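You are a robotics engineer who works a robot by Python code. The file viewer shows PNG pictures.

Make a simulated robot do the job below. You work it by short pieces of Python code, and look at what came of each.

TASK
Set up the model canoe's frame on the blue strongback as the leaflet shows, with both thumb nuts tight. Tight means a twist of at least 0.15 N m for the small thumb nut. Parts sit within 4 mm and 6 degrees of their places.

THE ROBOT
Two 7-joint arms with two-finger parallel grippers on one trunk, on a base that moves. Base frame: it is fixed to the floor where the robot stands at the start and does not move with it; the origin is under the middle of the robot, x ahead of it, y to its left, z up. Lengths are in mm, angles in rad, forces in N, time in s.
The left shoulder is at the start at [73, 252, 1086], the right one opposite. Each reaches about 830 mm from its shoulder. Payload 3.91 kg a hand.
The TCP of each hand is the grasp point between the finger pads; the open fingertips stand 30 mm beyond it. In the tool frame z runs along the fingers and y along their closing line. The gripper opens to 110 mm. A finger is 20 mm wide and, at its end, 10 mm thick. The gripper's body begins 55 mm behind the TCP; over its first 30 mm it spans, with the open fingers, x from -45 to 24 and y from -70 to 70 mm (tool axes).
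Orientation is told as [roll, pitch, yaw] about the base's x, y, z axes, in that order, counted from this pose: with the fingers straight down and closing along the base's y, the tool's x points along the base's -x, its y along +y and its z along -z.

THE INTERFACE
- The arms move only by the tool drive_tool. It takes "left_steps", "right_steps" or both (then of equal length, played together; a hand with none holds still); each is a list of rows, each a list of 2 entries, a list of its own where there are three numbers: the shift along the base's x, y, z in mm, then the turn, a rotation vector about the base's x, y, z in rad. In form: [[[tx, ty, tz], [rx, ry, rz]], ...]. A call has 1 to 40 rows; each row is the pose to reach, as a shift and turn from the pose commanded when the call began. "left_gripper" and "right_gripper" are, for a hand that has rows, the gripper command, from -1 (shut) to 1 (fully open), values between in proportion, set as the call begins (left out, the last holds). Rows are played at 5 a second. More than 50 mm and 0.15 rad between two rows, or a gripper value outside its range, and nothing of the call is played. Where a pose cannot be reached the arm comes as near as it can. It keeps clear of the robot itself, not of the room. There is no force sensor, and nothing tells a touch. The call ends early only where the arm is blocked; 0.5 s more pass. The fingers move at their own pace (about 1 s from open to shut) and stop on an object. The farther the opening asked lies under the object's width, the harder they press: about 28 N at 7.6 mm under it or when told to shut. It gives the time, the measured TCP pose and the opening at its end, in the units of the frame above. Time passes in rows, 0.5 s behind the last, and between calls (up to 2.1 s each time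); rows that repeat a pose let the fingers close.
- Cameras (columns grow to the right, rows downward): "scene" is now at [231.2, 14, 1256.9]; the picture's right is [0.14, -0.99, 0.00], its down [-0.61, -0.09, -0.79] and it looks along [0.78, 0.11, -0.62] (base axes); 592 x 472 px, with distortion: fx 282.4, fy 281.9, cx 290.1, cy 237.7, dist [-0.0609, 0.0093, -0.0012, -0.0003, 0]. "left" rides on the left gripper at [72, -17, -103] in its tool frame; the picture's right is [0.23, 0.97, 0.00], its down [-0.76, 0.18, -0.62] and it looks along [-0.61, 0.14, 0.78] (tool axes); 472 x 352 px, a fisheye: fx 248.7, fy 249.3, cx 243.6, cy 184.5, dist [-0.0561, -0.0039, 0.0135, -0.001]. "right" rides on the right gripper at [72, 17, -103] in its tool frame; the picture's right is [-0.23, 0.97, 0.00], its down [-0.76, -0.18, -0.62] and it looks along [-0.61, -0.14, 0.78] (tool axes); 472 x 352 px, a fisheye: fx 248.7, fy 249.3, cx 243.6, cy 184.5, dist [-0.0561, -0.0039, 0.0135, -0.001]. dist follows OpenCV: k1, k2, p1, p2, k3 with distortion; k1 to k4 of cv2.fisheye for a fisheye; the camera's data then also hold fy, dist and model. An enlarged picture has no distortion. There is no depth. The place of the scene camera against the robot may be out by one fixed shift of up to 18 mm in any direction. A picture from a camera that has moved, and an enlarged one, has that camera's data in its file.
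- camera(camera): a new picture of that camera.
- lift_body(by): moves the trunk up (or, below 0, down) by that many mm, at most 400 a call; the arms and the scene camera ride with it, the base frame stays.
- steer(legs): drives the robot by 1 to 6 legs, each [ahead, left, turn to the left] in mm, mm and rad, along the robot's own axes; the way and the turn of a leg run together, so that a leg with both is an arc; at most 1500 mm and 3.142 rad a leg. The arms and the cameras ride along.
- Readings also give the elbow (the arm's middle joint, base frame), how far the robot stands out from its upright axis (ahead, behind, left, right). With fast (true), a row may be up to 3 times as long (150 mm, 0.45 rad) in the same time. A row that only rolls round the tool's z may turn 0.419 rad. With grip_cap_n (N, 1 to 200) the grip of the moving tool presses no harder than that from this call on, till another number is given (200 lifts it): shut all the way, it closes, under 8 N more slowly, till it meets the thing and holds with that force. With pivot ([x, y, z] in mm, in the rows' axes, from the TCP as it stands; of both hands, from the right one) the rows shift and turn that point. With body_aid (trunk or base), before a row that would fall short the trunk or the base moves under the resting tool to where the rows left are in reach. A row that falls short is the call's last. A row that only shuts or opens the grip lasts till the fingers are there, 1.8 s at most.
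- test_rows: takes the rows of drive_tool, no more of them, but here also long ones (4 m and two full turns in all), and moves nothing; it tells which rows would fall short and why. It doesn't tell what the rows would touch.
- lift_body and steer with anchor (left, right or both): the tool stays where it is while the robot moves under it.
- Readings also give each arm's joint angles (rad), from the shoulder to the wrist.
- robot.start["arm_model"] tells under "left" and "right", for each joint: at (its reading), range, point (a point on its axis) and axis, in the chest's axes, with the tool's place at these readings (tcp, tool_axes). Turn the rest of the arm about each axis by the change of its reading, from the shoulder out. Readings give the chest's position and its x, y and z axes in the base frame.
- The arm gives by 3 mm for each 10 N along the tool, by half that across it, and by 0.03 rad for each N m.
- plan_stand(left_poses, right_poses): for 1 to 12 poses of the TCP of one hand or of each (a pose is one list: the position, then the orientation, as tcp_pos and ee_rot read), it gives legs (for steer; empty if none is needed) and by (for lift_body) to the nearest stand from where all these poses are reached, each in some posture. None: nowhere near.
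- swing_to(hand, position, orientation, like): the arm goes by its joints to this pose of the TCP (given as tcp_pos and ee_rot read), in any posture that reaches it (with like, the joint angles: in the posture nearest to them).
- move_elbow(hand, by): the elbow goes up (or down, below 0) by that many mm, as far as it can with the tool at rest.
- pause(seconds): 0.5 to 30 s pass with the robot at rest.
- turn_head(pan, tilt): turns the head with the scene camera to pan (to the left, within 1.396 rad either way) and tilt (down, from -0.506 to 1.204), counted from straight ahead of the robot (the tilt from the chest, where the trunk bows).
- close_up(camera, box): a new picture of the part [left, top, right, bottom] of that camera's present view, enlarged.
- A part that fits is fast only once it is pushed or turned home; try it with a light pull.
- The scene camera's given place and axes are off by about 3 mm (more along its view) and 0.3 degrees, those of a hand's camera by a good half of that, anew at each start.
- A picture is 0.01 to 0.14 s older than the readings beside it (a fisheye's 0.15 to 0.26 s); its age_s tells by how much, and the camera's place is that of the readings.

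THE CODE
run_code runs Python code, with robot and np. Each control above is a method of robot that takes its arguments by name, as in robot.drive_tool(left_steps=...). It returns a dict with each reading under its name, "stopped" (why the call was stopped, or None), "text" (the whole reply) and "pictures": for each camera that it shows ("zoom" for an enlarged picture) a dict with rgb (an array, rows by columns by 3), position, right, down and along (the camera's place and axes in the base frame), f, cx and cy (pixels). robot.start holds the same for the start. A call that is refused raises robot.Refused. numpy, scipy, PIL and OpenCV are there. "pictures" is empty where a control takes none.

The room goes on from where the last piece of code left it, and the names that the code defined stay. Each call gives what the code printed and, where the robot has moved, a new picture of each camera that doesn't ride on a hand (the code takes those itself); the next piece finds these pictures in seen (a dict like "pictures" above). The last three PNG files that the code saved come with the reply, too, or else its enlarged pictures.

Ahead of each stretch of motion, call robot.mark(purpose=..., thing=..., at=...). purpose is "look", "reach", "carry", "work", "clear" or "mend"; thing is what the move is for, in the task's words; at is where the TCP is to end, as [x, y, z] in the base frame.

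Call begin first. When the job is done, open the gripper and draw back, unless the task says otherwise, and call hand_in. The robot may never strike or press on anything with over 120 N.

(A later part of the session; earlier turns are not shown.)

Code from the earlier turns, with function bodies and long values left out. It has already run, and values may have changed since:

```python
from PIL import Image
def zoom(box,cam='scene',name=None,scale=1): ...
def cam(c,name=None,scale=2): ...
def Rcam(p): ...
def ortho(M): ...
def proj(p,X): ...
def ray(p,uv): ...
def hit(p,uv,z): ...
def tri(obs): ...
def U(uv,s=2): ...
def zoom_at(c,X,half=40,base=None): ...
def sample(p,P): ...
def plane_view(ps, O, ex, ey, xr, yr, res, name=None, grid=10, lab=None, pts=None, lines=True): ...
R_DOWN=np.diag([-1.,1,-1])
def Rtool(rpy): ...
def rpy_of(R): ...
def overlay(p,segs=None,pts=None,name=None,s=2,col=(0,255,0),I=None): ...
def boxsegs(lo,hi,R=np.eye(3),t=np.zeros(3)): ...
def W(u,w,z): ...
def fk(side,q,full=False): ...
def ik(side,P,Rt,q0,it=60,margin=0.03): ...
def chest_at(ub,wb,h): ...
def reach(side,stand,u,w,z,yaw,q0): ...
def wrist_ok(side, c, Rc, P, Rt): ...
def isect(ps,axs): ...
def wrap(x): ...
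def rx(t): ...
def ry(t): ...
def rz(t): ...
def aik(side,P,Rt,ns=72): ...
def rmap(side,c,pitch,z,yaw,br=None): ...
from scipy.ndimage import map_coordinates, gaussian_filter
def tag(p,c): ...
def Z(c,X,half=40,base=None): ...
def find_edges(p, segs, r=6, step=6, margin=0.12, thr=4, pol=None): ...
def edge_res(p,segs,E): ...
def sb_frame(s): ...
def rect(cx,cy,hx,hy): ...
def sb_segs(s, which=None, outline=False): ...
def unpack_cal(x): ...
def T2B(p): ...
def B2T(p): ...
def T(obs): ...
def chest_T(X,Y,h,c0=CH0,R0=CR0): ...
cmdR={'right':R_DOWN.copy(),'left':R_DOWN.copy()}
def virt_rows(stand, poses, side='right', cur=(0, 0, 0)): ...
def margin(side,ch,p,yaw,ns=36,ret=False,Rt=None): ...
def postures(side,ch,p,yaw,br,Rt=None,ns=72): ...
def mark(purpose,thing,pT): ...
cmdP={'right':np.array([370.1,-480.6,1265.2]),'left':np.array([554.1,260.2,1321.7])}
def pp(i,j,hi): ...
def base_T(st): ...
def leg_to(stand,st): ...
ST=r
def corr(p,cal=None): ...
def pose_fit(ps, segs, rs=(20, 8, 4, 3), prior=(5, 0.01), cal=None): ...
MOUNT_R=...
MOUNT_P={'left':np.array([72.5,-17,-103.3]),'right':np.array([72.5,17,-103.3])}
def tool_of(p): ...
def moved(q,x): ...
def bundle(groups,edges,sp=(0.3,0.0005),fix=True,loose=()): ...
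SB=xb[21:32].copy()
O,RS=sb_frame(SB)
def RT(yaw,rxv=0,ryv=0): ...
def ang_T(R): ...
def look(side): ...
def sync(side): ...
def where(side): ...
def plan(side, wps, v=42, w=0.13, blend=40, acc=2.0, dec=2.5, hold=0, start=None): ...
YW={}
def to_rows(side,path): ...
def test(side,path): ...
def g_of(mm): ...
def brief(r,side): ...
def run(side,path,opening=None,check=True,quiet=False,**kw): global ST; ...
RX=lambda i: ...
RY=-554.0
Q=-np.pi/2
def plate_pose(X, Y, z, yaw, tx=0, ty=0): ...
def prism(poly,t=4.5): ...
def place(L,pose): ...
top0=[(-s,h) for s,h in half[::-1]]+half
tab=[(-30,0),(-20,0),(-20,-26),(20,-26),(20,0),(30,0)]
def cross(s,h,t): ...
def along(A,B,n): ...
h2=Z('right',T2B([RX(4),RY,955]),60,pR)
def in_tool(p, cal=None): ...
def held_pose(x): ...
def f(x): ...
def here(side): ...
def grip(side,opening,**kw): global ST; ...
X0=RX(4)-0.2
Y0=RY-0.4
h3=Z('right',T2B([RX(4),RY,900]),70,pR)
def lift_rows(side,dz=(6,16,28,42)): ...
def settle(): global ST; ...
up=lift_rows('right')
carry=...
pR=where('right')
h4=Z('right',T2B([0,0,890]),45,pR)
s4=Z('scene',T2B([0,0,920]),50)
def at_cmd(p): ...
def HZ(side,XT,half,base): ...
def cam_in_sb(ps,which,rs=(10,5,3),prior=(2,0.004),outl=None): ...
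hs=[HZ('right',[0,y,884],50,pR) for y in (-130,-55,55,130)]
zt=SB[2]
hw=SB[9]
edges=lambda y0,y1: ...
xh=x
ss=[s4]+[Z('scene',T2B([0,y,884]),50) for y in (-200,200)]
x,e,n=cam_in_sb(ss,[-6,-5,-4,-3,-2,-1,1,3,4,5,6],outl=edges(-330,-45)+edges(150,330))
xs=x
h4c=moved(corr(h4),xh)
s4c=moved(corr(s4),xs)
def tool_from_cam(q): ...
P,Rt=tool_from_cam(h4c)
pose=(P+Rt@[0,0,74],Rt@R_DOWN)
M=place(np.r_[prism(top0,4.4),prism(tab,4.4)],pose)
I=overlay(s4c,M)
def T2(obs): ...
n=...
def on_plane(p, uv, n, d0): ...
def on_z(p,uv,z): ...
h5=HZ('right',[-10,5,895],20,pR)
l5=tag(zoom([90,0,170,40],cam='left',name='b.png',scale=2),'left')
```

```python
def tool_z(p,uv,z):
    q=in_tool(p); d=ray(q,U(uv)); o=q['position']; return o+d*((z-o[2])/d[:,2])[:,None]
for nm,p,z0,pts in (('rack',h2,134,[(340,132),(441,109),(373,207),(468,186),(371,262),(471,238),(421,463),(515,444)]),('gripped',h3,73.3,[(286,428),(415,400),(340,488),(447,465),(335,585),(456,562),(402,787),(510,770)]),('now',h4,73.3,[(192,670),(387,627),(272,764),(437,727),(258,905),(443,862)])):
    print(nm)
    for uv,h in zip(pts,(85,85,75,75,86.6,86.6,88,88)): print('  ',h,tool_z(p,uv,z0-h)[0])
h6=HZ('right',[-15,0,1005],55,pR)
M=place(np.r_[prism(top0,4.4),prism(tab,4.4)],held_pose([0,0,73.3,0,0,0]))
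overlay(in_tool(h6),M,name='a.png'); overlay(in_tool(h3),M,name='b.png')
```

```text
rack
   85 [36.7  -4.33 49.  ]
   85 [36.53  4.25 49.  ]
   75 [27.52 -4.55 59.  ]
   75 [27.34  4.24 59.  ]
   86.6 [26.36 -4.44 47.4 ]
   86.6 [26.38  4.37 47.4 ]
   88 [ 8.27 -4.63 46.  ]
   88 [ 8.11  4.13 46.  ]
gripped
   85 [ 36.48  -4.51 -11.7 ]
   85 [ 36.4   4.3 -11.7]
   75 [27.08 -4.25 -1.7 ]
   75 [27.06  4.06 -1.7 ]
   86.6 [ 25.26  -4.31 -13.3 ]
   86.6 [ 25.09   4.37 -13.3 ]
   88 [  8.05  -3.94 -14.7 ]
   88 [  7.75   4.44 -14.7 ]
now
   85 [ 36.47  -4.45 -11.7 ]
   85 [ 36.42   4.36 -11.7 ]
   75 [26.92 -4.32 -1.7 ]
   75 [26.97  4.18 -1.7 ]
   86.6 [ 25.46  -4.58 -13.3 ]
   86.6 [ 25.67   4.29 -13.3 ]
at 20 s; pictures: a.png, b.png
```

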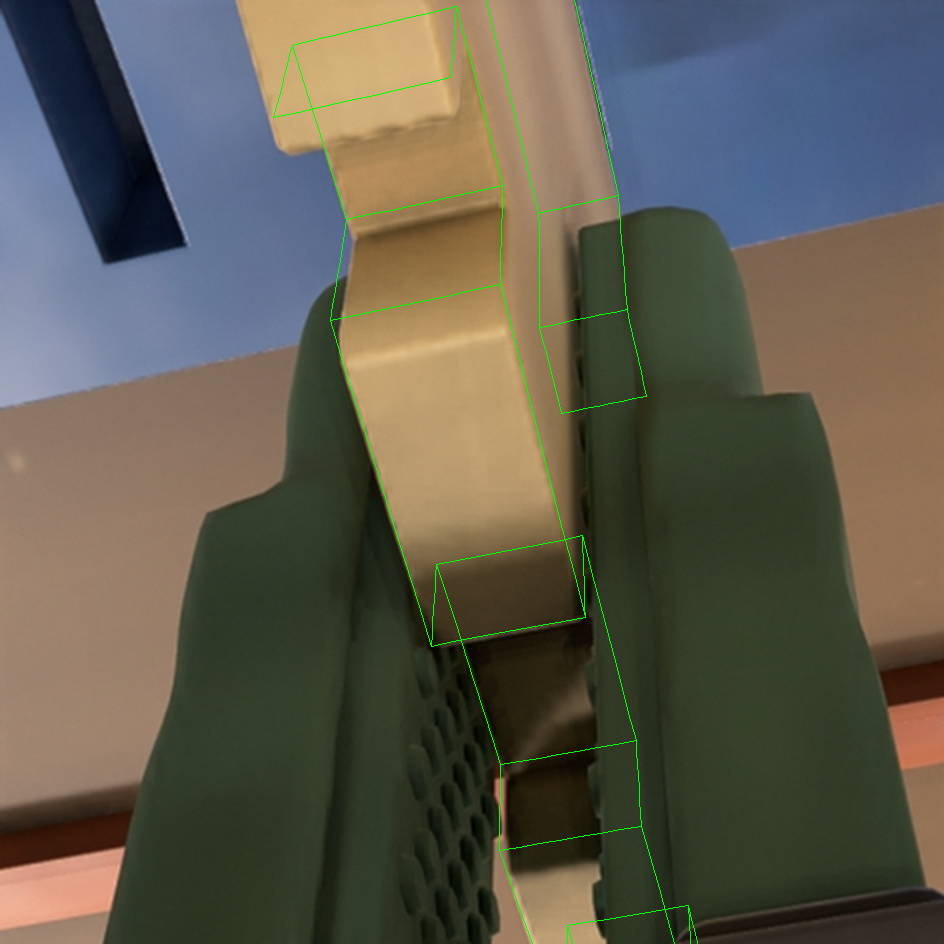

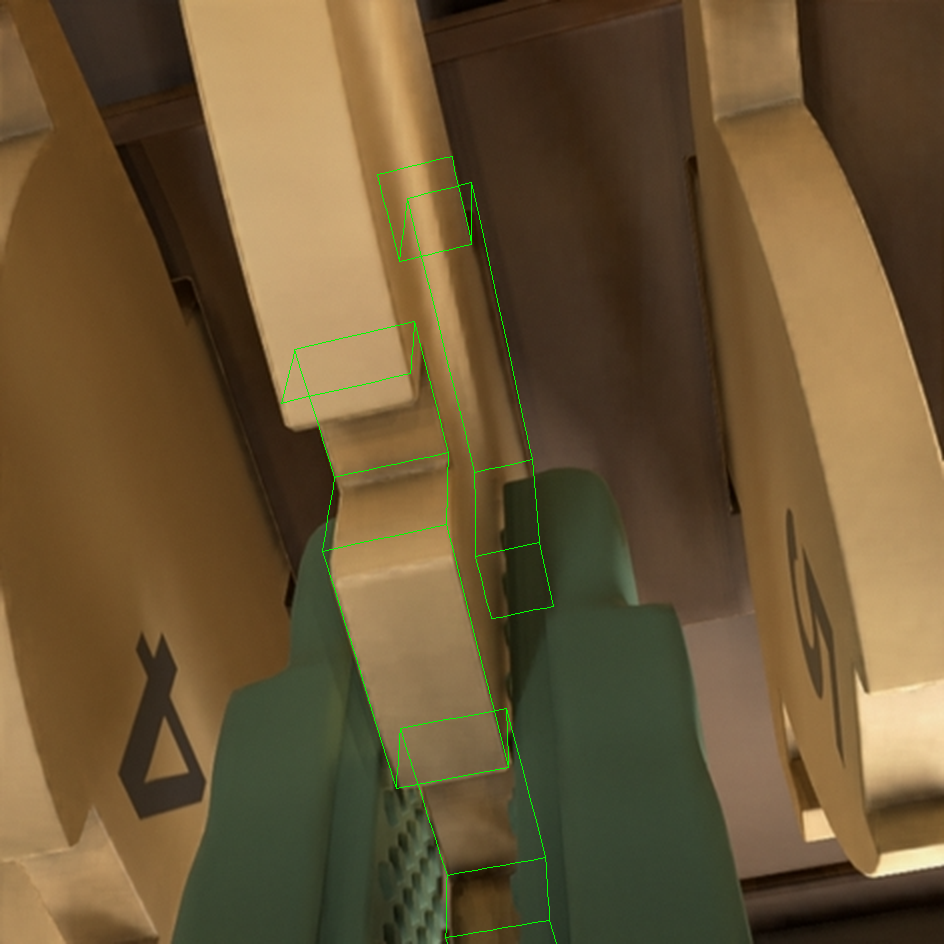

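```python
def rebase(side,P,R):
    cmdP[side]=np.array(P,float).copy(); cmdR[side]=R.copy()
    y=ang_T(R)[0]; YW[side]=y+2*np.pi*np.round((YW.get(side,y)-y)/(2*np.pi))
rebase('right',P,Rt)
rows=[np.array([-0.1,0,z,0,0,0.]) for z in (991.5,989,986,982,977)]
run('right',rows); settle()
def locate_on_sb(j,side='right',zs=(-130,-55,55,130),which=None,outl=None):
    b=at_cmd(tag(cam(side),side)); hs=[HZ(side,[0,50*j+y,884],50,b) for y in zs]
    x,e,n=cam_in_sb(hs,which,outl=outl); P,Rt=tool_from_cam(moved(corr(b),x))
    print('tool at',B2T(P),'mrad',ang_T(Rt)*1000,'fit',round(e,2),n); return b,x,P,Rt
b,xh,P,Rt=locate_on_sb(0,which=[-4,-3,-2,-1,1,2,3,4],outl=edges(-200,-45)+edges(35,200))
h7=HZ('right',[0,0,890],45,b); M=place(np.r_[prism(top0,4.3),prism(tab,4.3)],held_pose([0,0,73.3,0,0,0])); overlay(in_tool(h7),M,name='a.png')
s4=Z('scene',T2B([0,0,920]),50); Image.fromarray(s4['rgb']).resize((1184,952),Image.LANCZOS).save('b.png')
```

```text
t 21.3 stopped None | tcp [ -1.82  -1.38 976.7 ] open 8.6 | q [ 1.37  0.39 -1.4   1.98  1.25 -1.72  1.96] elbow [  93. -292. 1130.] chest z 1250.4
tool at [ -0.92  -0.23 977.52] mrad [ 1.91  1.52 -0.3 ] fit 0.32 846
at 22 s; pictures: scene, a.png, b.png
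```

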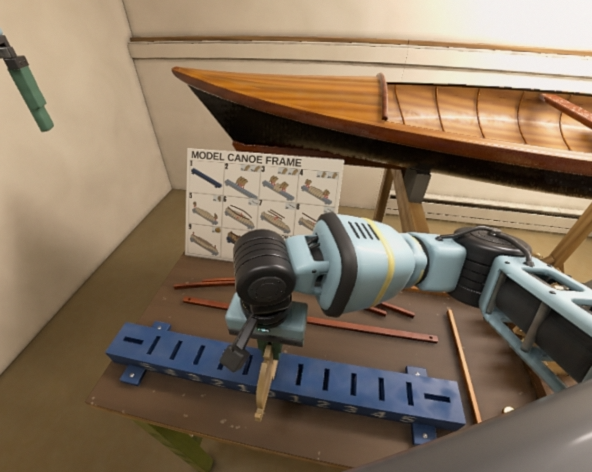

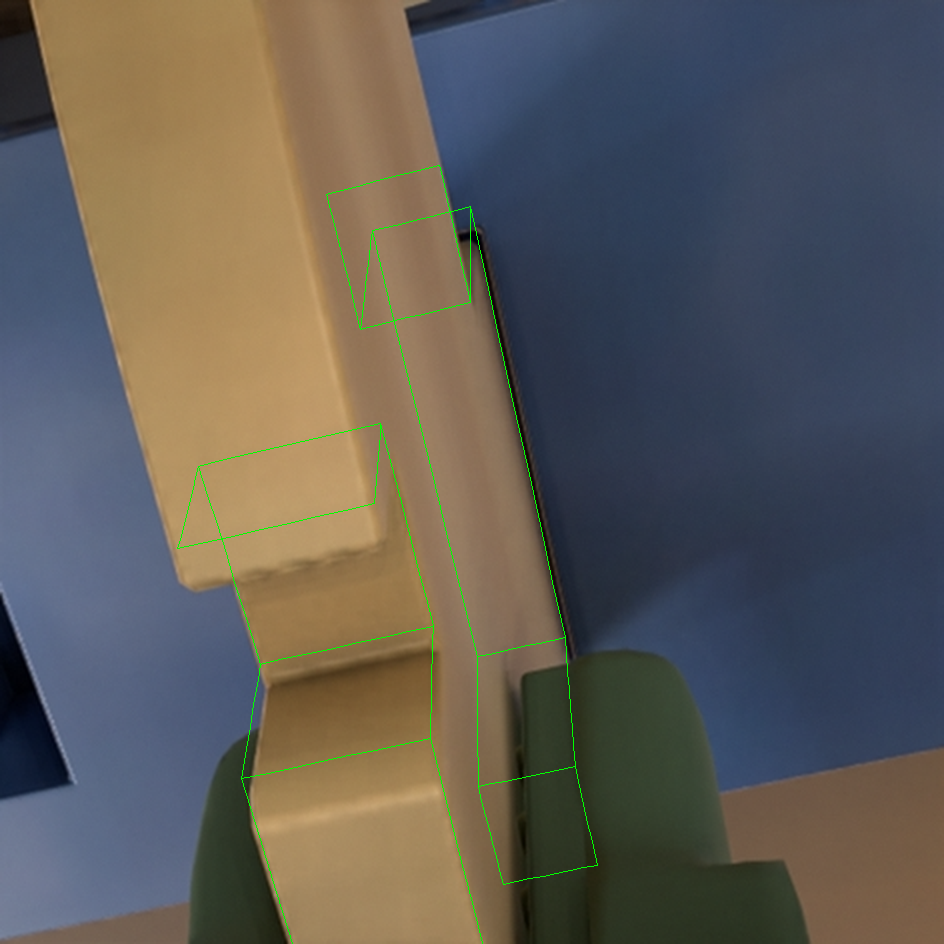

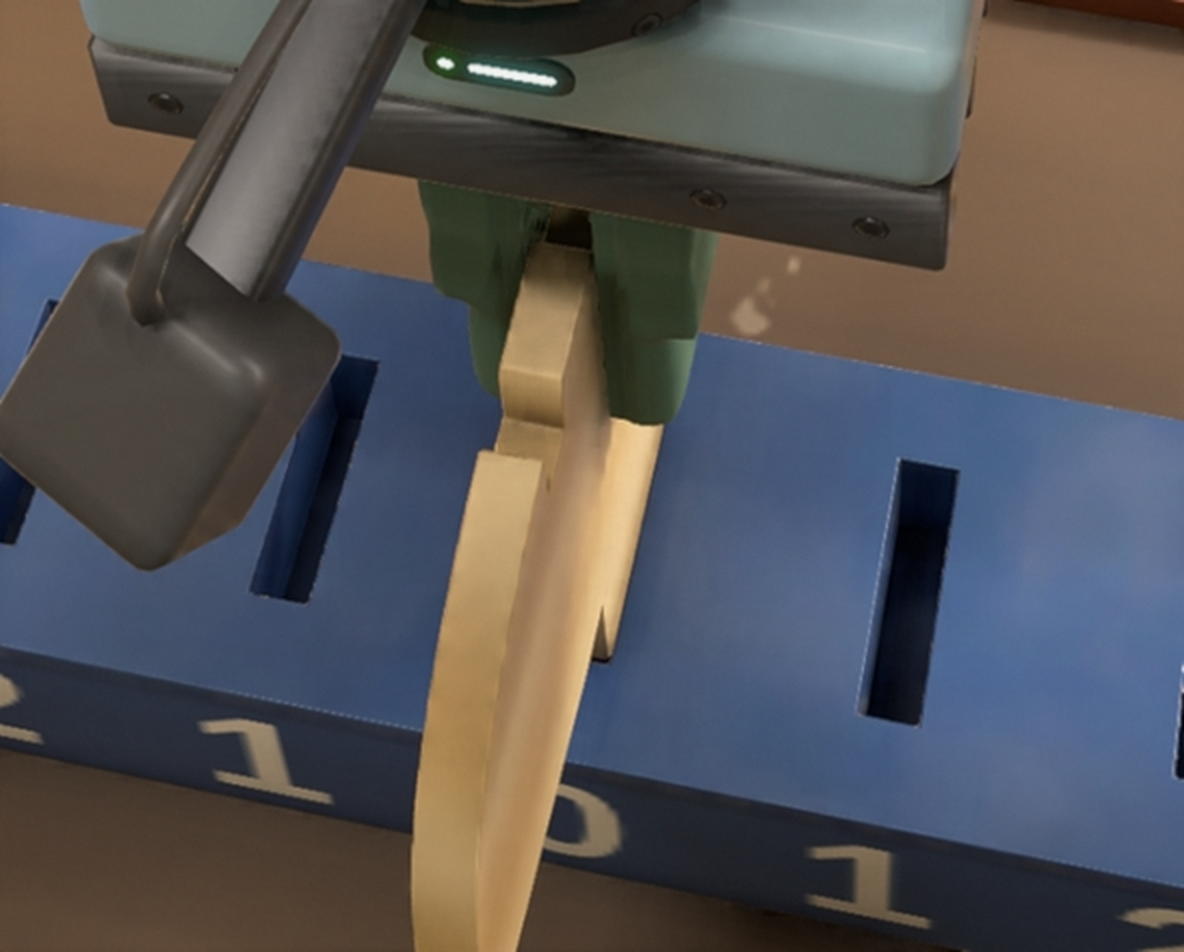

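```python
rows=[np.array([0.4,0,z,0,0,0.]) for z in (972,965,959,955.7)]
run('right',rows); settle()
b,xh,P,Rt=locate_on_sb(0,which=[-4,-3,-2,-1,1,2,3,4],outl=edges(-200,-45)+edges(35,200))
h7=HZ('right',[0,0,890],55,b); overlay(in_tool(h7),M,name='a.png')
s4=Z('scene',T2B([0,0,920]),50); Image.fromarray(s4['rgb']).resize((1184,952),Image.LANCZOS).save('b.png')
```

```text
t 22.9 stopped None | tcp [ -0.79  -0.18 957.9 ] open 8.6 | q [ 1.34  0.39 -1.42  1.96  1.21 -1.69  1.94] elbow [  87. -294. 1121.] chest z 1251.2
tool at [ -0.57  -0.14 957.48] mrad [2.15 1.55 4.43] fit 0.31 851
at 23 s; pictures: scene, a.png, b.png
```

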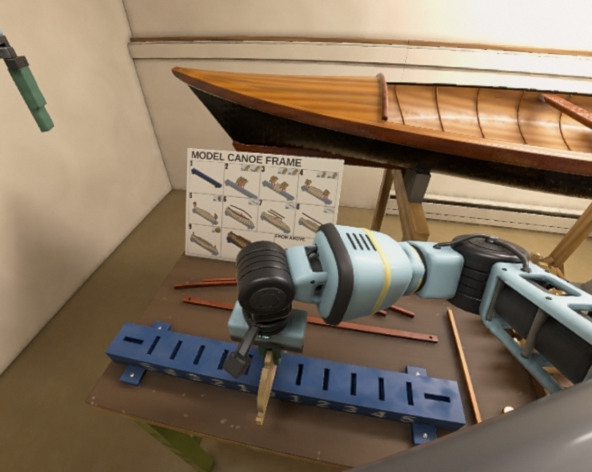

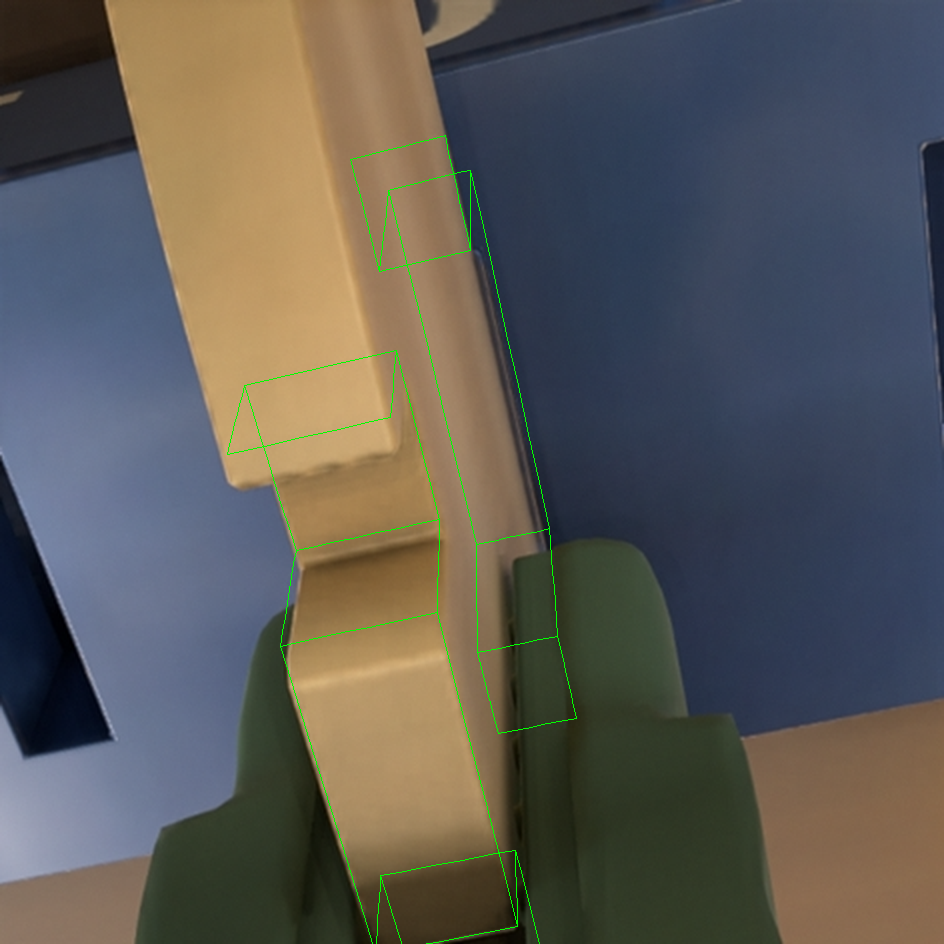

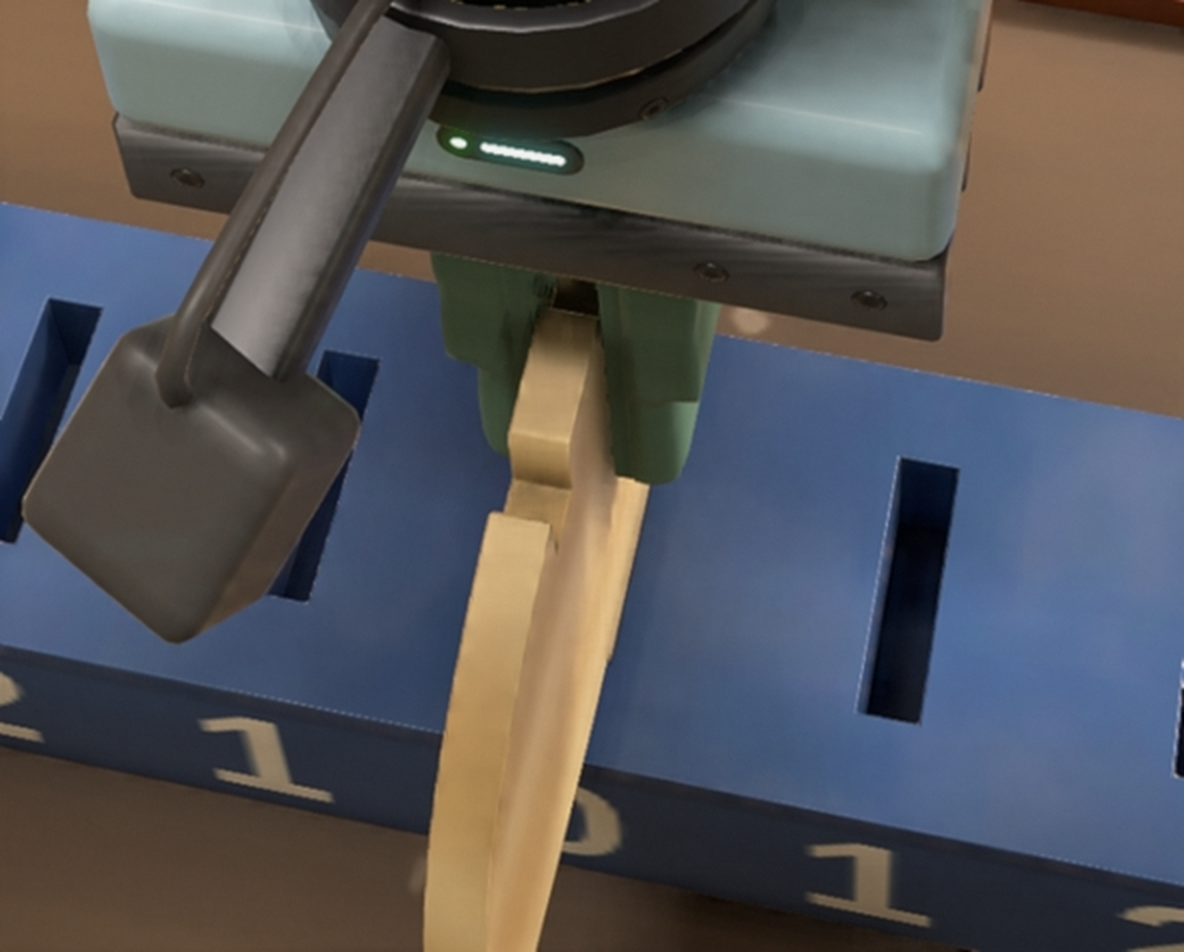

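```python
def to_rack(i,via,zg=945,dy=0,dx=0,start=None):
    X=RX(i)+dx; Y=RY-0.3+dy
    return plan('right',via+[[X,Y+75,1030,Q],[X,Y,1000,Q],[X,Y,zg,Q]],blend=[30]+[70]*(len(via)-1)+[35,30],dec=4,acc=1.5,start=start)
mark('clear','mould 0',[0,0,1015]); grip('right',22)
mark('reach','mould 1',[RX(9),RY,945])
path=to_rack(9,[[0,0,1025,0],[110,-250,1040,-0.8]])
print(np.array(path)[-9:,:4])
run('right',path); settle()
b=at_cmd(tag(cam('right'),'right')); h8=HZ('right',[RX(9),RY,930],70,b)
overlay(in_tool(h8),place(prism(top0,4.3),held_pose([0,0,74,0,0,0])),name='a.png')
```

```text
t 24.1 stopped None | tcp [ -0.38   0.3  957.  ] open 21.6 | q [ 1.34  0.39 -1.43  1.96  1.2  -1.69  1.94] elbow [  89. -294. 1120.] chest z 1251.2
[[ 178.42 -372.09 1034.68   -1.21]
 [ 198.76 -408.39 1033.09   -1.33]
 [ 219.11 -444.7  1031.51   -1.45]
 [ 234.94 -482.64 1026.4    -1.55]
 [ 238.5  -521.74 1013.02   -1.57]
 [ 238.5  -549.71  991.16   -1.57]
 [ 238.5  -554.3   965.83   -1.57]
 [ 238.5  -554.3   950.21   -1.57]
 [ 238.5  -554.3   945.     -1.57]]
t 28.5 stopped None | tcp [ 238.55 -554.7   947.2 ] open 21.6 | q [ 1.13  1.54 -1.27  1.42  1.61 -1.25  1.87] elbow [ -47. -614. 1233.] chest z 1251.7
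at 29 s; pictures: scene, a.png
```

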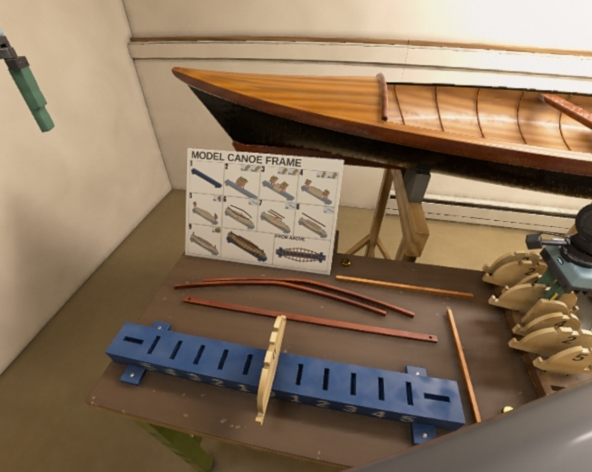

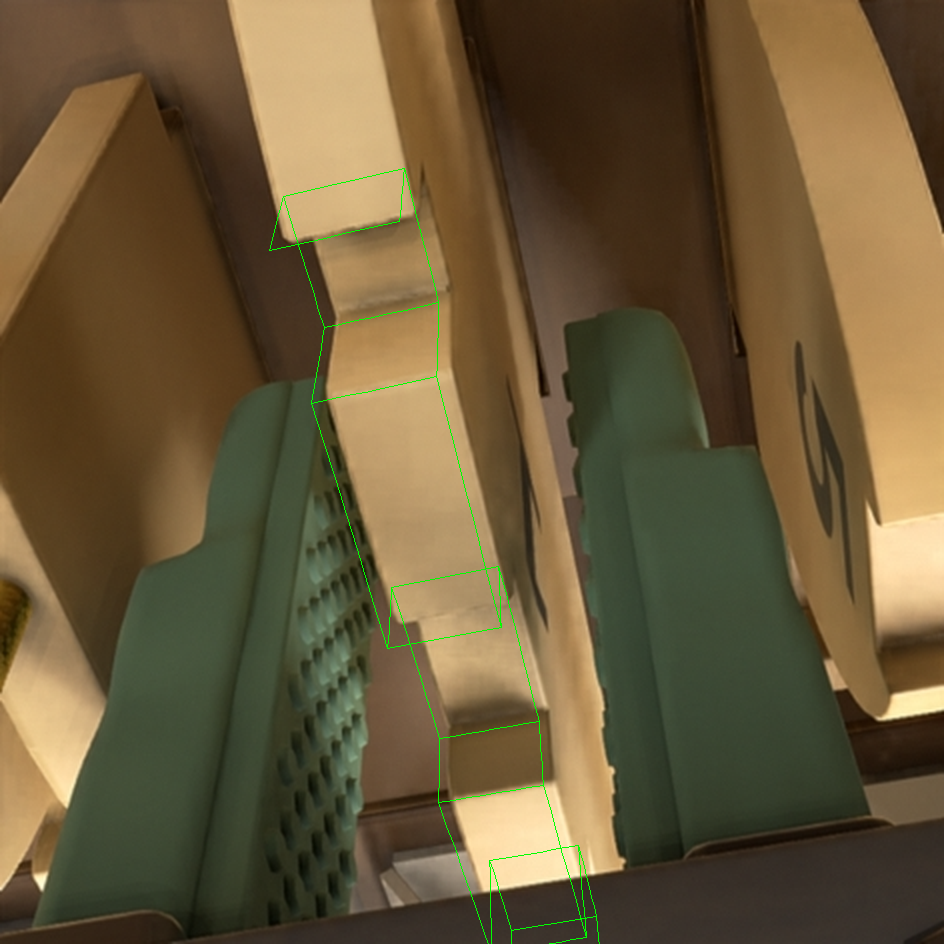

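```python
def carry_path(i,j,via,zh=991):
    s=here('right'); up=lift_rows('right')
    return up+plan('right',[[s[0],s[1],1008,Q]]+via+[[0,50*j,zh,0]],blend=[18]+[50]*(len(via)-1)+[22],start=up[-1],acc=1,dec=4)
def hover_check(j,which,outl,zs=(-130,-55,55,130),name='a.png',zin=74):
    b,x,P,Rt=locate_on_sb(j,which=which,outl=outl,zs=zs)
    h=HZ('right',[0,50*j,890],36,b); hc=moved(corr(h),x)
    tb=[(-30,0),(-20,0),(-20,-20),(-17.2,-26),(17.2,-26),(20,-20),(20,0)]
    L=np.array([[(A[0],4.3,A[1]),(B[0],4.3,B[1])] for A,B in zip(tb[:-1],tb[1:])])
    I=overlay(in_tool(h),place(L,held_pose([0,0,zin,0,0,0]))); overlay(hc,sb_segs(SB,which=[j]),I=I,col=(255,255,0),name=name)
    # the tab's lower edge on the camera's side
    sg=place([[(-14,4.3,-26),(12,4.3,-26)]],held_pose([0,0,zin,0,0,0])); q=in_tool(h); E=find_edges(q,sg,r=5,step=4)
    pts=tool_z(h,E[:,2:4]*2+0.5,zin+26); print('tab face y in hand',np.median(pts[:,1]).round(2),'spread',pts[:,1].std().round(2))
    print('tab end in T',B2T(P+Rt@[0,np.median(pts[:,1])-4.3,zin+26]))
    return P,Rt,h,np.median(pts[:,1])-4.3
grip('right',0)
mark('carry','mould 1',[0,-50,958])
path=carry_path(9,-1,[[RX(9)-3,-375,1012,Q],[130,-240,1015,Q+0.7],[15,-100,1012,0],[0,-50,1005,0]])
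print(np.array(path)[:,:4])
print(test('right',path))
```

```text
t 29.5 stopped None | tcp [ 238.63 -554.51  947.4 ] open 8.8 | q [ 1.13  1.54 -1.27  1.42  1.61 -1.25  1.87] elbow [ -47. -614. 1233.] chest z 1251.7
[[ 238.5  -554.3   951.     -1.57]
 [ 238.5  -554.3   961.     -1.57]
 [ 238.5  -554.3   973.     -1.57]
 [ 238.5  -554.3   987.     -1.57]
 [ 238.4  -548.05 1005.07   -1.57]
 [ 237.74 -508.76 1009.02   -1.57]
 [ 237.07 -468.82 1009.91   -1.57]
 [ 236.4  -428.88 1010.8    -1.57]
 [ 232.27 -389.23 1011.68   -1.55]
 [ 217.61 -352.92 1012.49   -1.45]
 [ 198.96 -328.24 1013.04   -1.33]
 [ 180.32 -304.39 1013.57   -1.2 ]
 [ 161.68 -280.54 1014.1    -1.08]
 [ 143.18 -256.93 1014.57   -0.96]
 [ 125.52 -234.75 1014.7    -0.83]
 [ 108.76 -214.15 1014.45   -0.71]
 [  92.43 -194.27 1014.02   -0.59]
 [  76.1  -174.38 1013.59   -0.46]
 [  59.77 -154.5  1013.17   -0.34]
 [  43.44 -134.62 1012.74   -0.22]
 [  26.7  -113.38 1012.13   -0.09]
 [  10.72  -84.2  1009.68   -0.01]
 [   3.24  -60.81 1005.51    0.  ]
 [   0.14  -50.48  995.95    0.  ]
 [   0.    -50.    991.      0.  ]]
every row is in reach
at 30 s; pictures: scene
```

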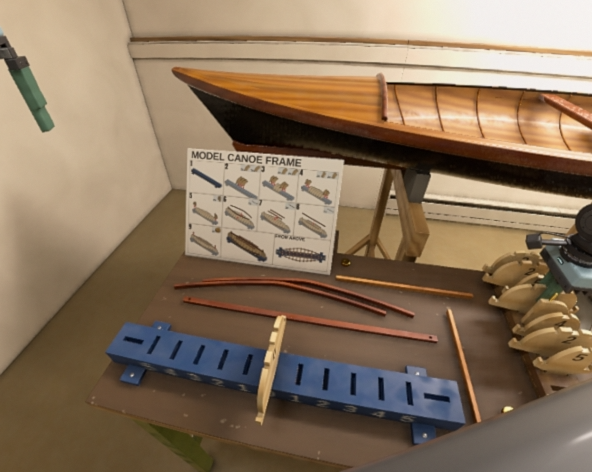

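```python
run('right',path); settle()
P,Rt,h9,yin=hover_check(-1,[-5,-4,-3,-2,2,3],edges(-250,-95)+edges(70,200),zs=(-130,-55,120,190),zin=76)
```

```text
t 34.9 stopped None | tcp [ -0.87 -50.25 991.7 ] open 8.8 | q [ 1.41  0.55 -1.41  2.14  1.3  -1.71  1.98] elbow [  98. -342. 1145.] chest z 1250.3
tool at [ -0.22 -49.84 991.47] mrad [ 4.35  1.51 -2.35] fit 0.26 689
tab face y in hand 4.98 spread 0.28
tab end in T [  0.02 -49.01 889.47]
at 35 s; pictures: scene, a.png
```

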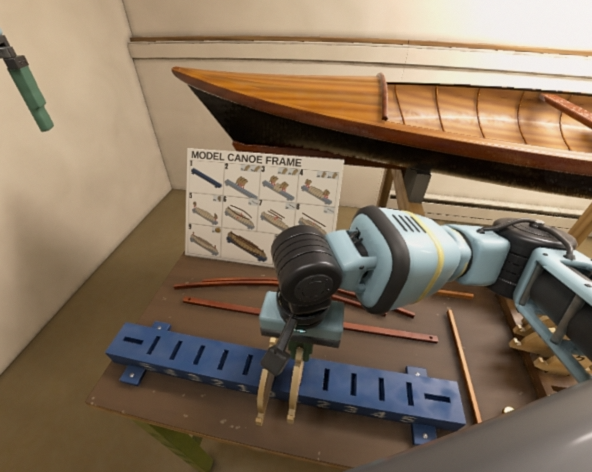

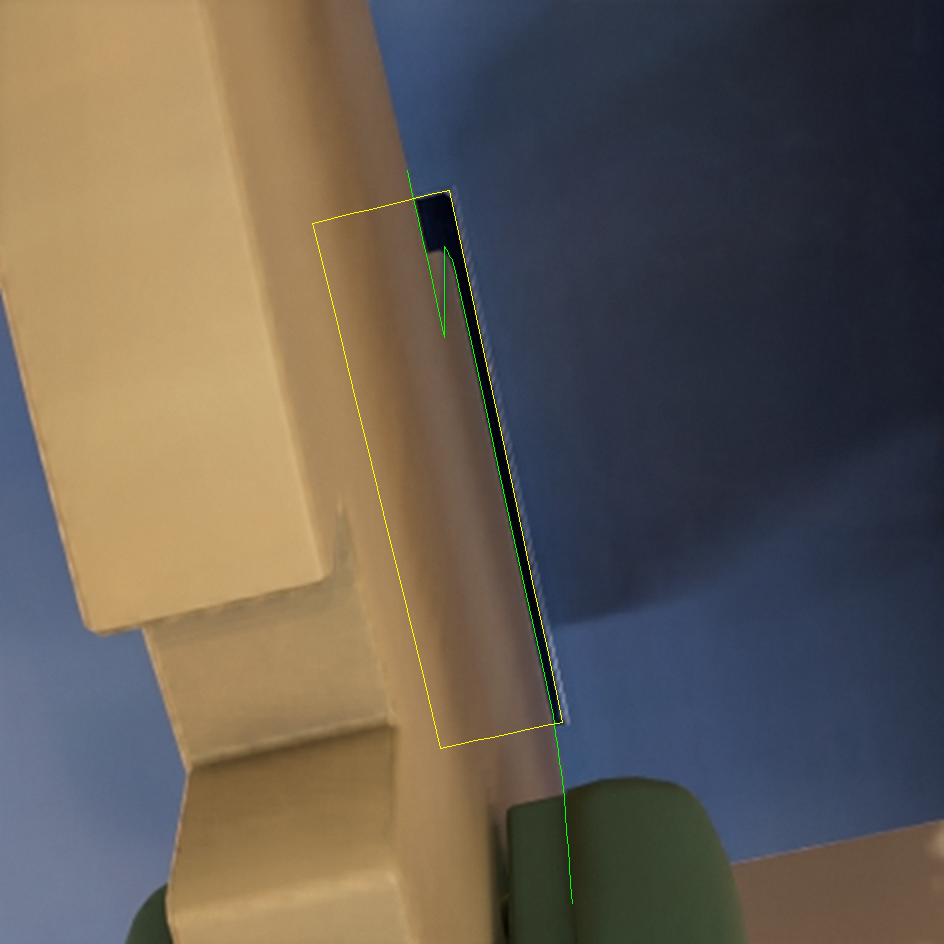

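```python
def tan_edges(q,sg,r=8,step=4):
    p=dict(q); g=gaussian_filter(q['rgb'].astype(np.float32),(0.7,0.7,0)); k=np.clip((g[...,0]-g[...,2])*3,-10,60)
    p['g']=np.stack([k,k*0,k*0],-1); return find_edges(p,sg,r=r,step=step)
def hover_check(j,which,outl,zs=(-130,-55,55,130),name='a.png',zin=74):
    b,x,P,Rt=locate_on_sb(j,which=which,outl=outl,zs=zs)
    h=HZ('right',[0,50*j,890],36,b); hc=moved(corr(h),x)
    tb=[(-30,0),(-20,0),(-20,-20),(-17.2,-26),(17.2,-26),(20,-20),(20,0)]
    L=np.array([[(A[0],4.3,A[1]),(B[0],4.3,B[1])] for A,B in zip(tb[:-1],tb[1:])])
    I=overlay(in_tool(h),place(L,held_pose([0,0,zin,0,0,0]))); overlay(hc,sb_segs(SB,which=[j]),I=I,col=(255,255,0),name=name)
    sg=place([[(-14,4.3,-26),(12,4.3,-26)]],held_pose([0,0,zin,0,0,0])); E=tan_edges(in_tool(h),sg)
    pts=tool_z(h,E[:,2:4]*2+0.5,zin+26); yin=np.median(pts[:,1])-4.3; print('tab y in hand',yin.round(2),'spread',pts[:,1].std().round(2),len(E))
    print('tab end in T',B2T(P+Rt@[0,yin,zin+26]))
    return P,Rt,h,yin
sg=place([[(-14,4.3,-26),(12,4.3,-26)]],held_pose([0,0,76,0,0,0])); E=tan_edges(in_tool(h9),sg); print(np.median(tool_z(h9,E[:,2:4]*2+0.5,102)[:,1]))
def insert(j,P,Rt,zin,yin=0,xin=0,press=1.3):
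    rebase('right',P,Rt); zs=SB[2]+zin; z0=B2T(P)[2]
    Zs=[z0-0.5*(z0-zs-27.5),zs+27,zs+24,zs+19,zs+12,zs+5,zs+1,zs-press]
    run('right',[np.array([xin,50*j-yin,z,0,0,0.]) for z in Zs]); settle()
def seat_check(j,which,outl,zs,zin,name='a.png'):
    b,x,P,Rt=locate_on_sb(j,which=which,outl=outl,zs=zs); h=HZ('right',[0,50*j,900],55,b)
    overlay(in_tool(h),place(np.r_[prism(top0,4.3),prism(tab,4.3)],held_pose([0,0,zin,0,0,0])),name=name); print('expected z',SB[2]+zin)
    return P,Rt
insert(-1,P,Rt,76)
P,Rt=seat_check(-1,[-5,-4,-3,-2,2,3],edges(-250,-95)+edges(70,200),(-130,-55,120,190),76)
```

```text
4.213828193906956
t 37.3 stopped None | tcp [ -0.94 -50.97 959.3 ] open 8.8 | q [ 1.35  0.55 -1.45  2.11  1.22 -1.66  1.96] elbow [  91. -349. 1129.] chest z 1250.3
tool at [  0.16 -50.15 959.1 ] mrad [4.32 1.77 0.06] fit 0.29 689
expected z 959.6290687676291
at 38 s; pictures: scene, a.png
```

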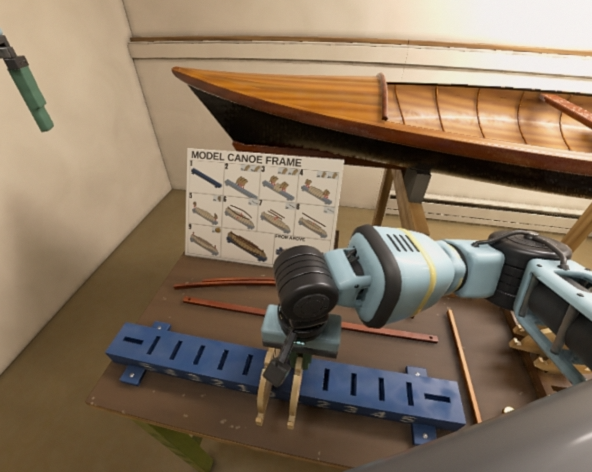

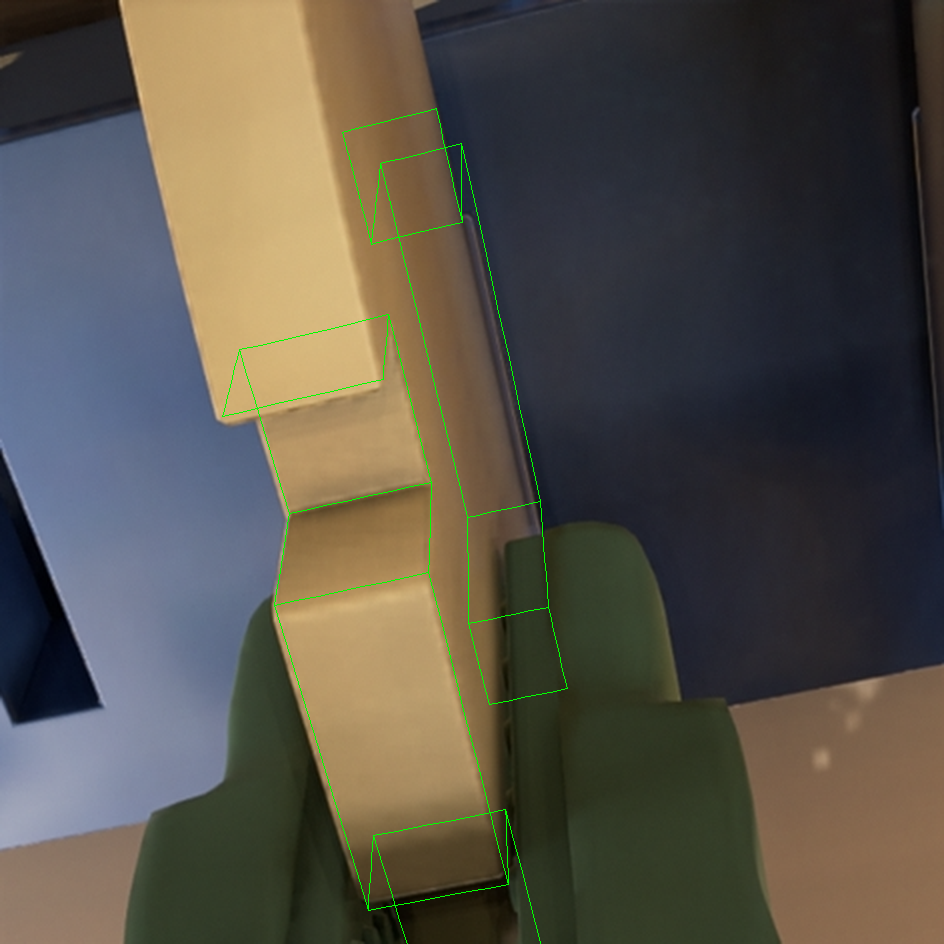

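```python
mark('clear','mould 1',[0,-50,1015]); grip('right',22)
mark('reach','mould 1',[RX(1),RY,945])
X=RX(1); Y=RY-0.3
path=plan('right',[[0,-50,1025,0],[95,-290,1035,-0.75],[55,-480,1035,-1.35],[X,Y,1012,Q]],blend=[30,70,60],dec=3,acc=1.5)
path+=plan('right',[[X,Y,945,Q]],start=path[-1],v=28,acc=1,dec=2)
carry=[np.array([X,Y,z,Q,0,0]) for z in (951,961,975,1000)]
carry+=plan('right',[[X,Y,1092,Q],[55,-480,1095,-1.35],[95,-290,1095,-0.75],[10,20,1095,0],[0,50,1085,0],[0,50,991,0]],blend=[14,60,70,20,14],start=carry[-1],acc=0,dec=4)
print(test('right',path)); print(test('right',path[::2]+carry[::2]+carry[-1:]))
print(np.array(carry)[:,:4])
```

```text
t 38.4 stopped None | tcp [ -0.76 -51.04 958.9 ] open 21.5 | q [ 1.35  0.55 -1.45  2.11  1.22 -1.66  1.96] elbow [  93. -347. 1131.] chest z 1250.3
every row is in reach
every row is in reach
[[ -49.5  -554.3   951.     -1.57]
 [ -49.5  -554.3   961.     -1.57]
 [ -49.5  -554.3   975.     -1.57]
 [ -49.5  -554.3  1000.     -1.57]
 [ -49.5  -554.3  1040.28   -1.57]
 [ -49.38 -554.21 1080.56   -1.57]
 [ -21.8  -534.61 1092.8    -1.51]
 [  10.94 -511.15 1093.73   -1.44]
 [  39.48 -482.91 1094.5    -1.36]
 [  59.3  -448.   1094.92   -1.25]
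 [  69.9  -409.21 1095.     -1.13]
 [  78.2  -369.79 1095.     -1.  ]
 [  85.13 -330.12 1095.     -0.88]
 [  86.75 -289.91 1095.     -0.76]
 [  82.61 -249.87 1095.     -0.66]
 [  73.26 -210.71 1095.     -0.56]
 [  62.61 -171.86 1095.     -0.46]
 [  51.95 -133.01 1095.     -0.37]
 [  41.3   -94.16 1095.     -0.28]
 [  30.65  -55.31 1095.     -0.18]
 [  20.    -16.46 1095.     -0.09]
 [   9.07   22.22 1093.21   -0.01]
 [   0.01   49.98 1071.57    0.  ]
 [   0.     50.   1036.32    0.  ]
 [   0.     50.   1011.14    0.  ]
 [   0.     50.    996.04    0.  ]
 [   0.     50.    991.      0.  ]]
at 38 s; pictures: scene
```

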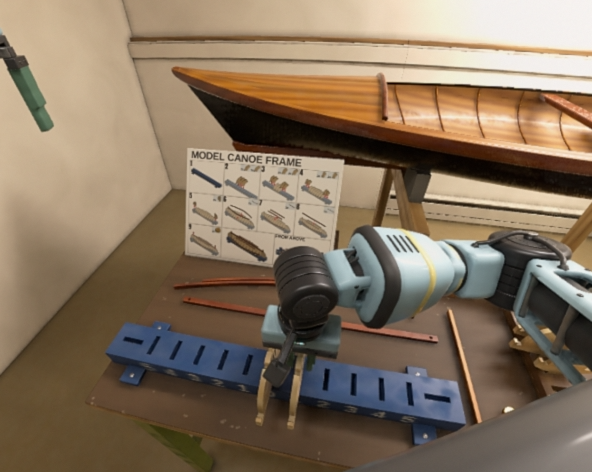

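```python
run('right',path); settle()
def rack_check(i,name='a.png',zin=74):
    b=at_cmd(tag(cam('right'),'right')); h=HZ('right',[RX(i),RY,930],70,b)
    overlay(in_tool(h),place(prism(top0,4.3),held_pose([0,0,zin,0,0,0])),name=name); return h
h=rack_check(1)
```

```text
t 43.1 stopped None | tcp [ -49.57 -553.83  945.5 ] open 21.5 | q [ 1.34  2.3  -1.86  2.34  1.34 -0.95  2.08] elbow [-278. -649. 1320.] chest z 1249.9
at 44 s; pictures: scene, a.png
```

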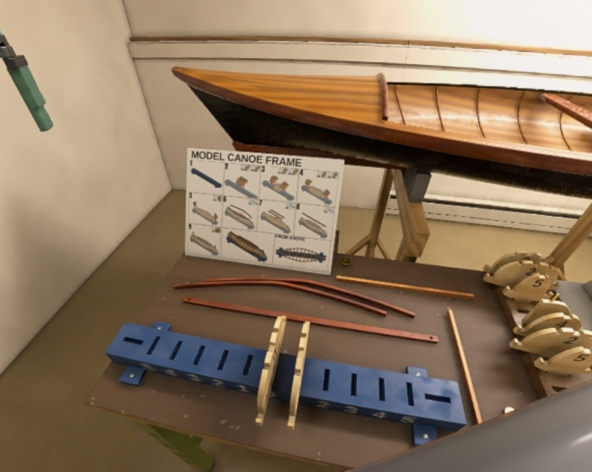

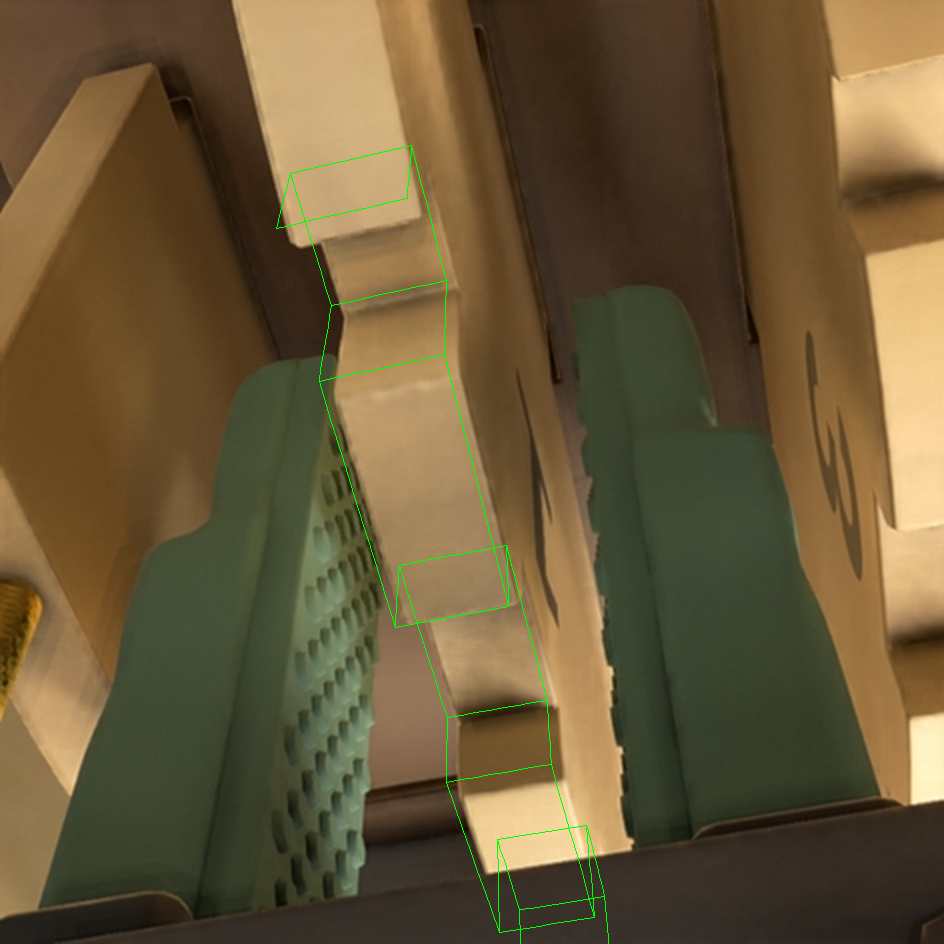

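```python
grip('right',0)
mark('carry','mould 1',[0,50,958])
run('right',carry); settle()
P,Rt,h,yin=hover_check(1,[-4,-3,2,3,4,5],edges(-250,-130)+edges(85,280),zs=(-210,55,120,190),zin=74.3)
```

```text
t 44.2 stopped None | tcp [ -49.16 -553.89  945.9 ] open 8.6 | q [ 1.34  2.3  -1.85  2.35  1.33 -0.95  2.08] elbow [-278. -649. 1320.] chest z 1249.9
t 50.0 stopped None | tcp [ -0.49  46.98 991.7 ] open 8.6 | q [ 1.55  0.27 -1.54  1.81  1.37 -1.59  1.98] elbow [  96. -246. 1180.] chest z 1250.3
tool at [  0.9   49.04 991.45] mrad [1.31 4.2  4.78] fit 0.17 709
tab y in hand 0.07 spread 0.03 40
tab end in T [  0.42  49.53 891.15]
at 51 s; pictures: scene, a.png
```

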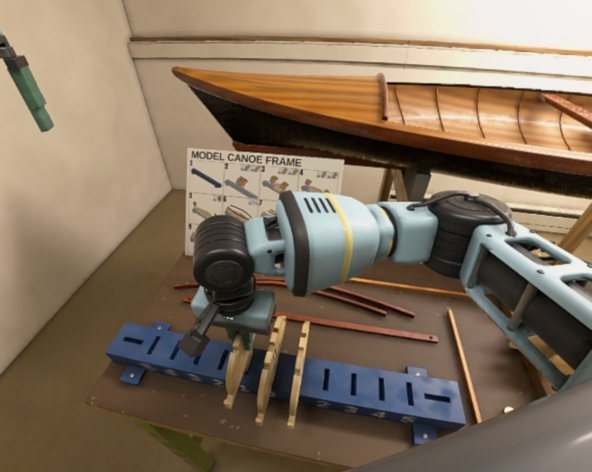

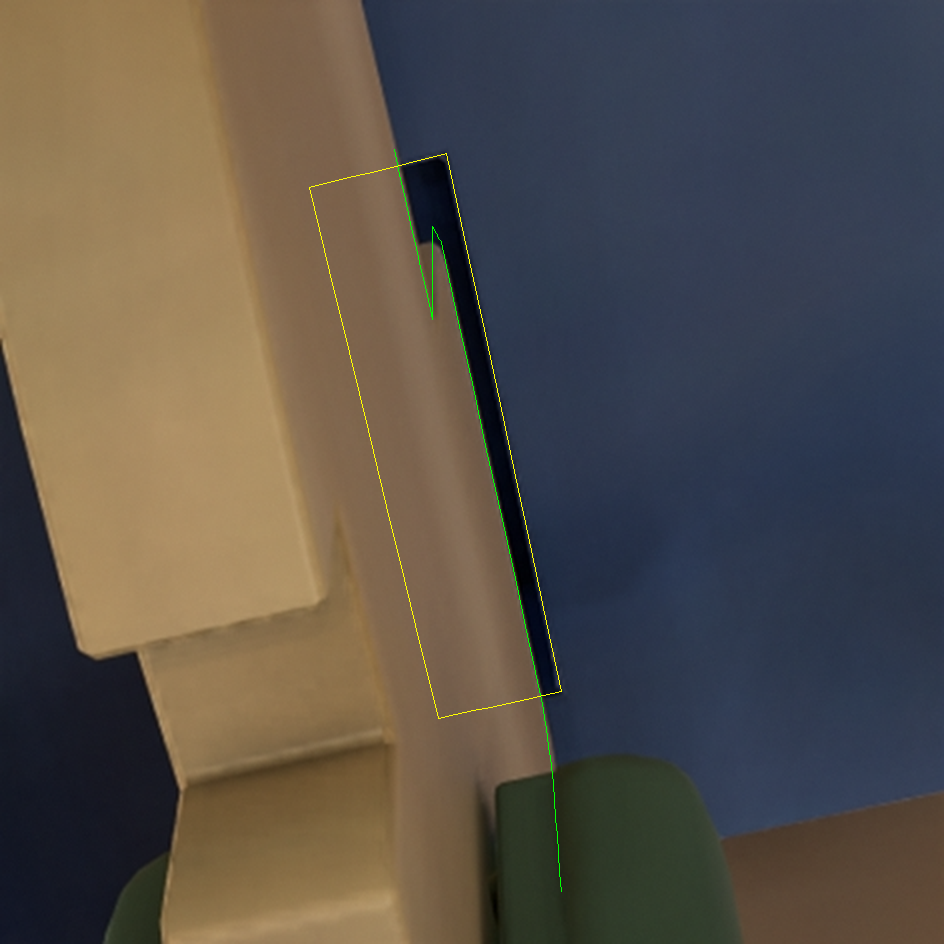

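```python
def insert(j,P,Rt,zin,yin=0,xin=0,press=1.3,yaw0=0,Yc=None):
    # xin: where the tab sits along -x of the tool; yin along +y
    rebase('right',P,Rt); zs=SB[2]+zin; z0=B2T(P)[2]
    an=here('right')[3:]; an=np.array([yaw0,0,0])+(an-[yaw0,0,0])*np.array([0.2,0.5,0.5])
    off=(RT(*an)@[-xin,yin,zin+26])@RS; Yc=50*j if Yc is None else Yc
    Zs=[z0-0.5*(z0-zs-27.5),zs+27,zs+24,zs+19,zs+12,zs+5,zs+1,zs-press]
    run('right',[np.r_[-off[0],Yc-off[1],z,an] for z in Zs]); settle()
insert(1,P,Rt,74.3,yin=0.05,xin=0.6)
P,Rt=seat_check(1,[-4,-3,2,3,4,5],edges(-250,-150)+edges(85,280),(-210,55,120,190),74.3)
```

```text
t 52.4 stopped None | tcp [ -2.76  49.63 958.9 ] open 8.6 | q [ 1.5   0.25 -1.58  1.78  1.31 -1.56  1.97] elbow [  90. -242. 1161.] chest z 1250.4
tool at [ -0.87  50.2  958.5 ] mrad [ 1.01 -4.45  1.28] fit 0.19 669
expected z 957.929068767629
at 53 s; pictures: scene, a.png
```

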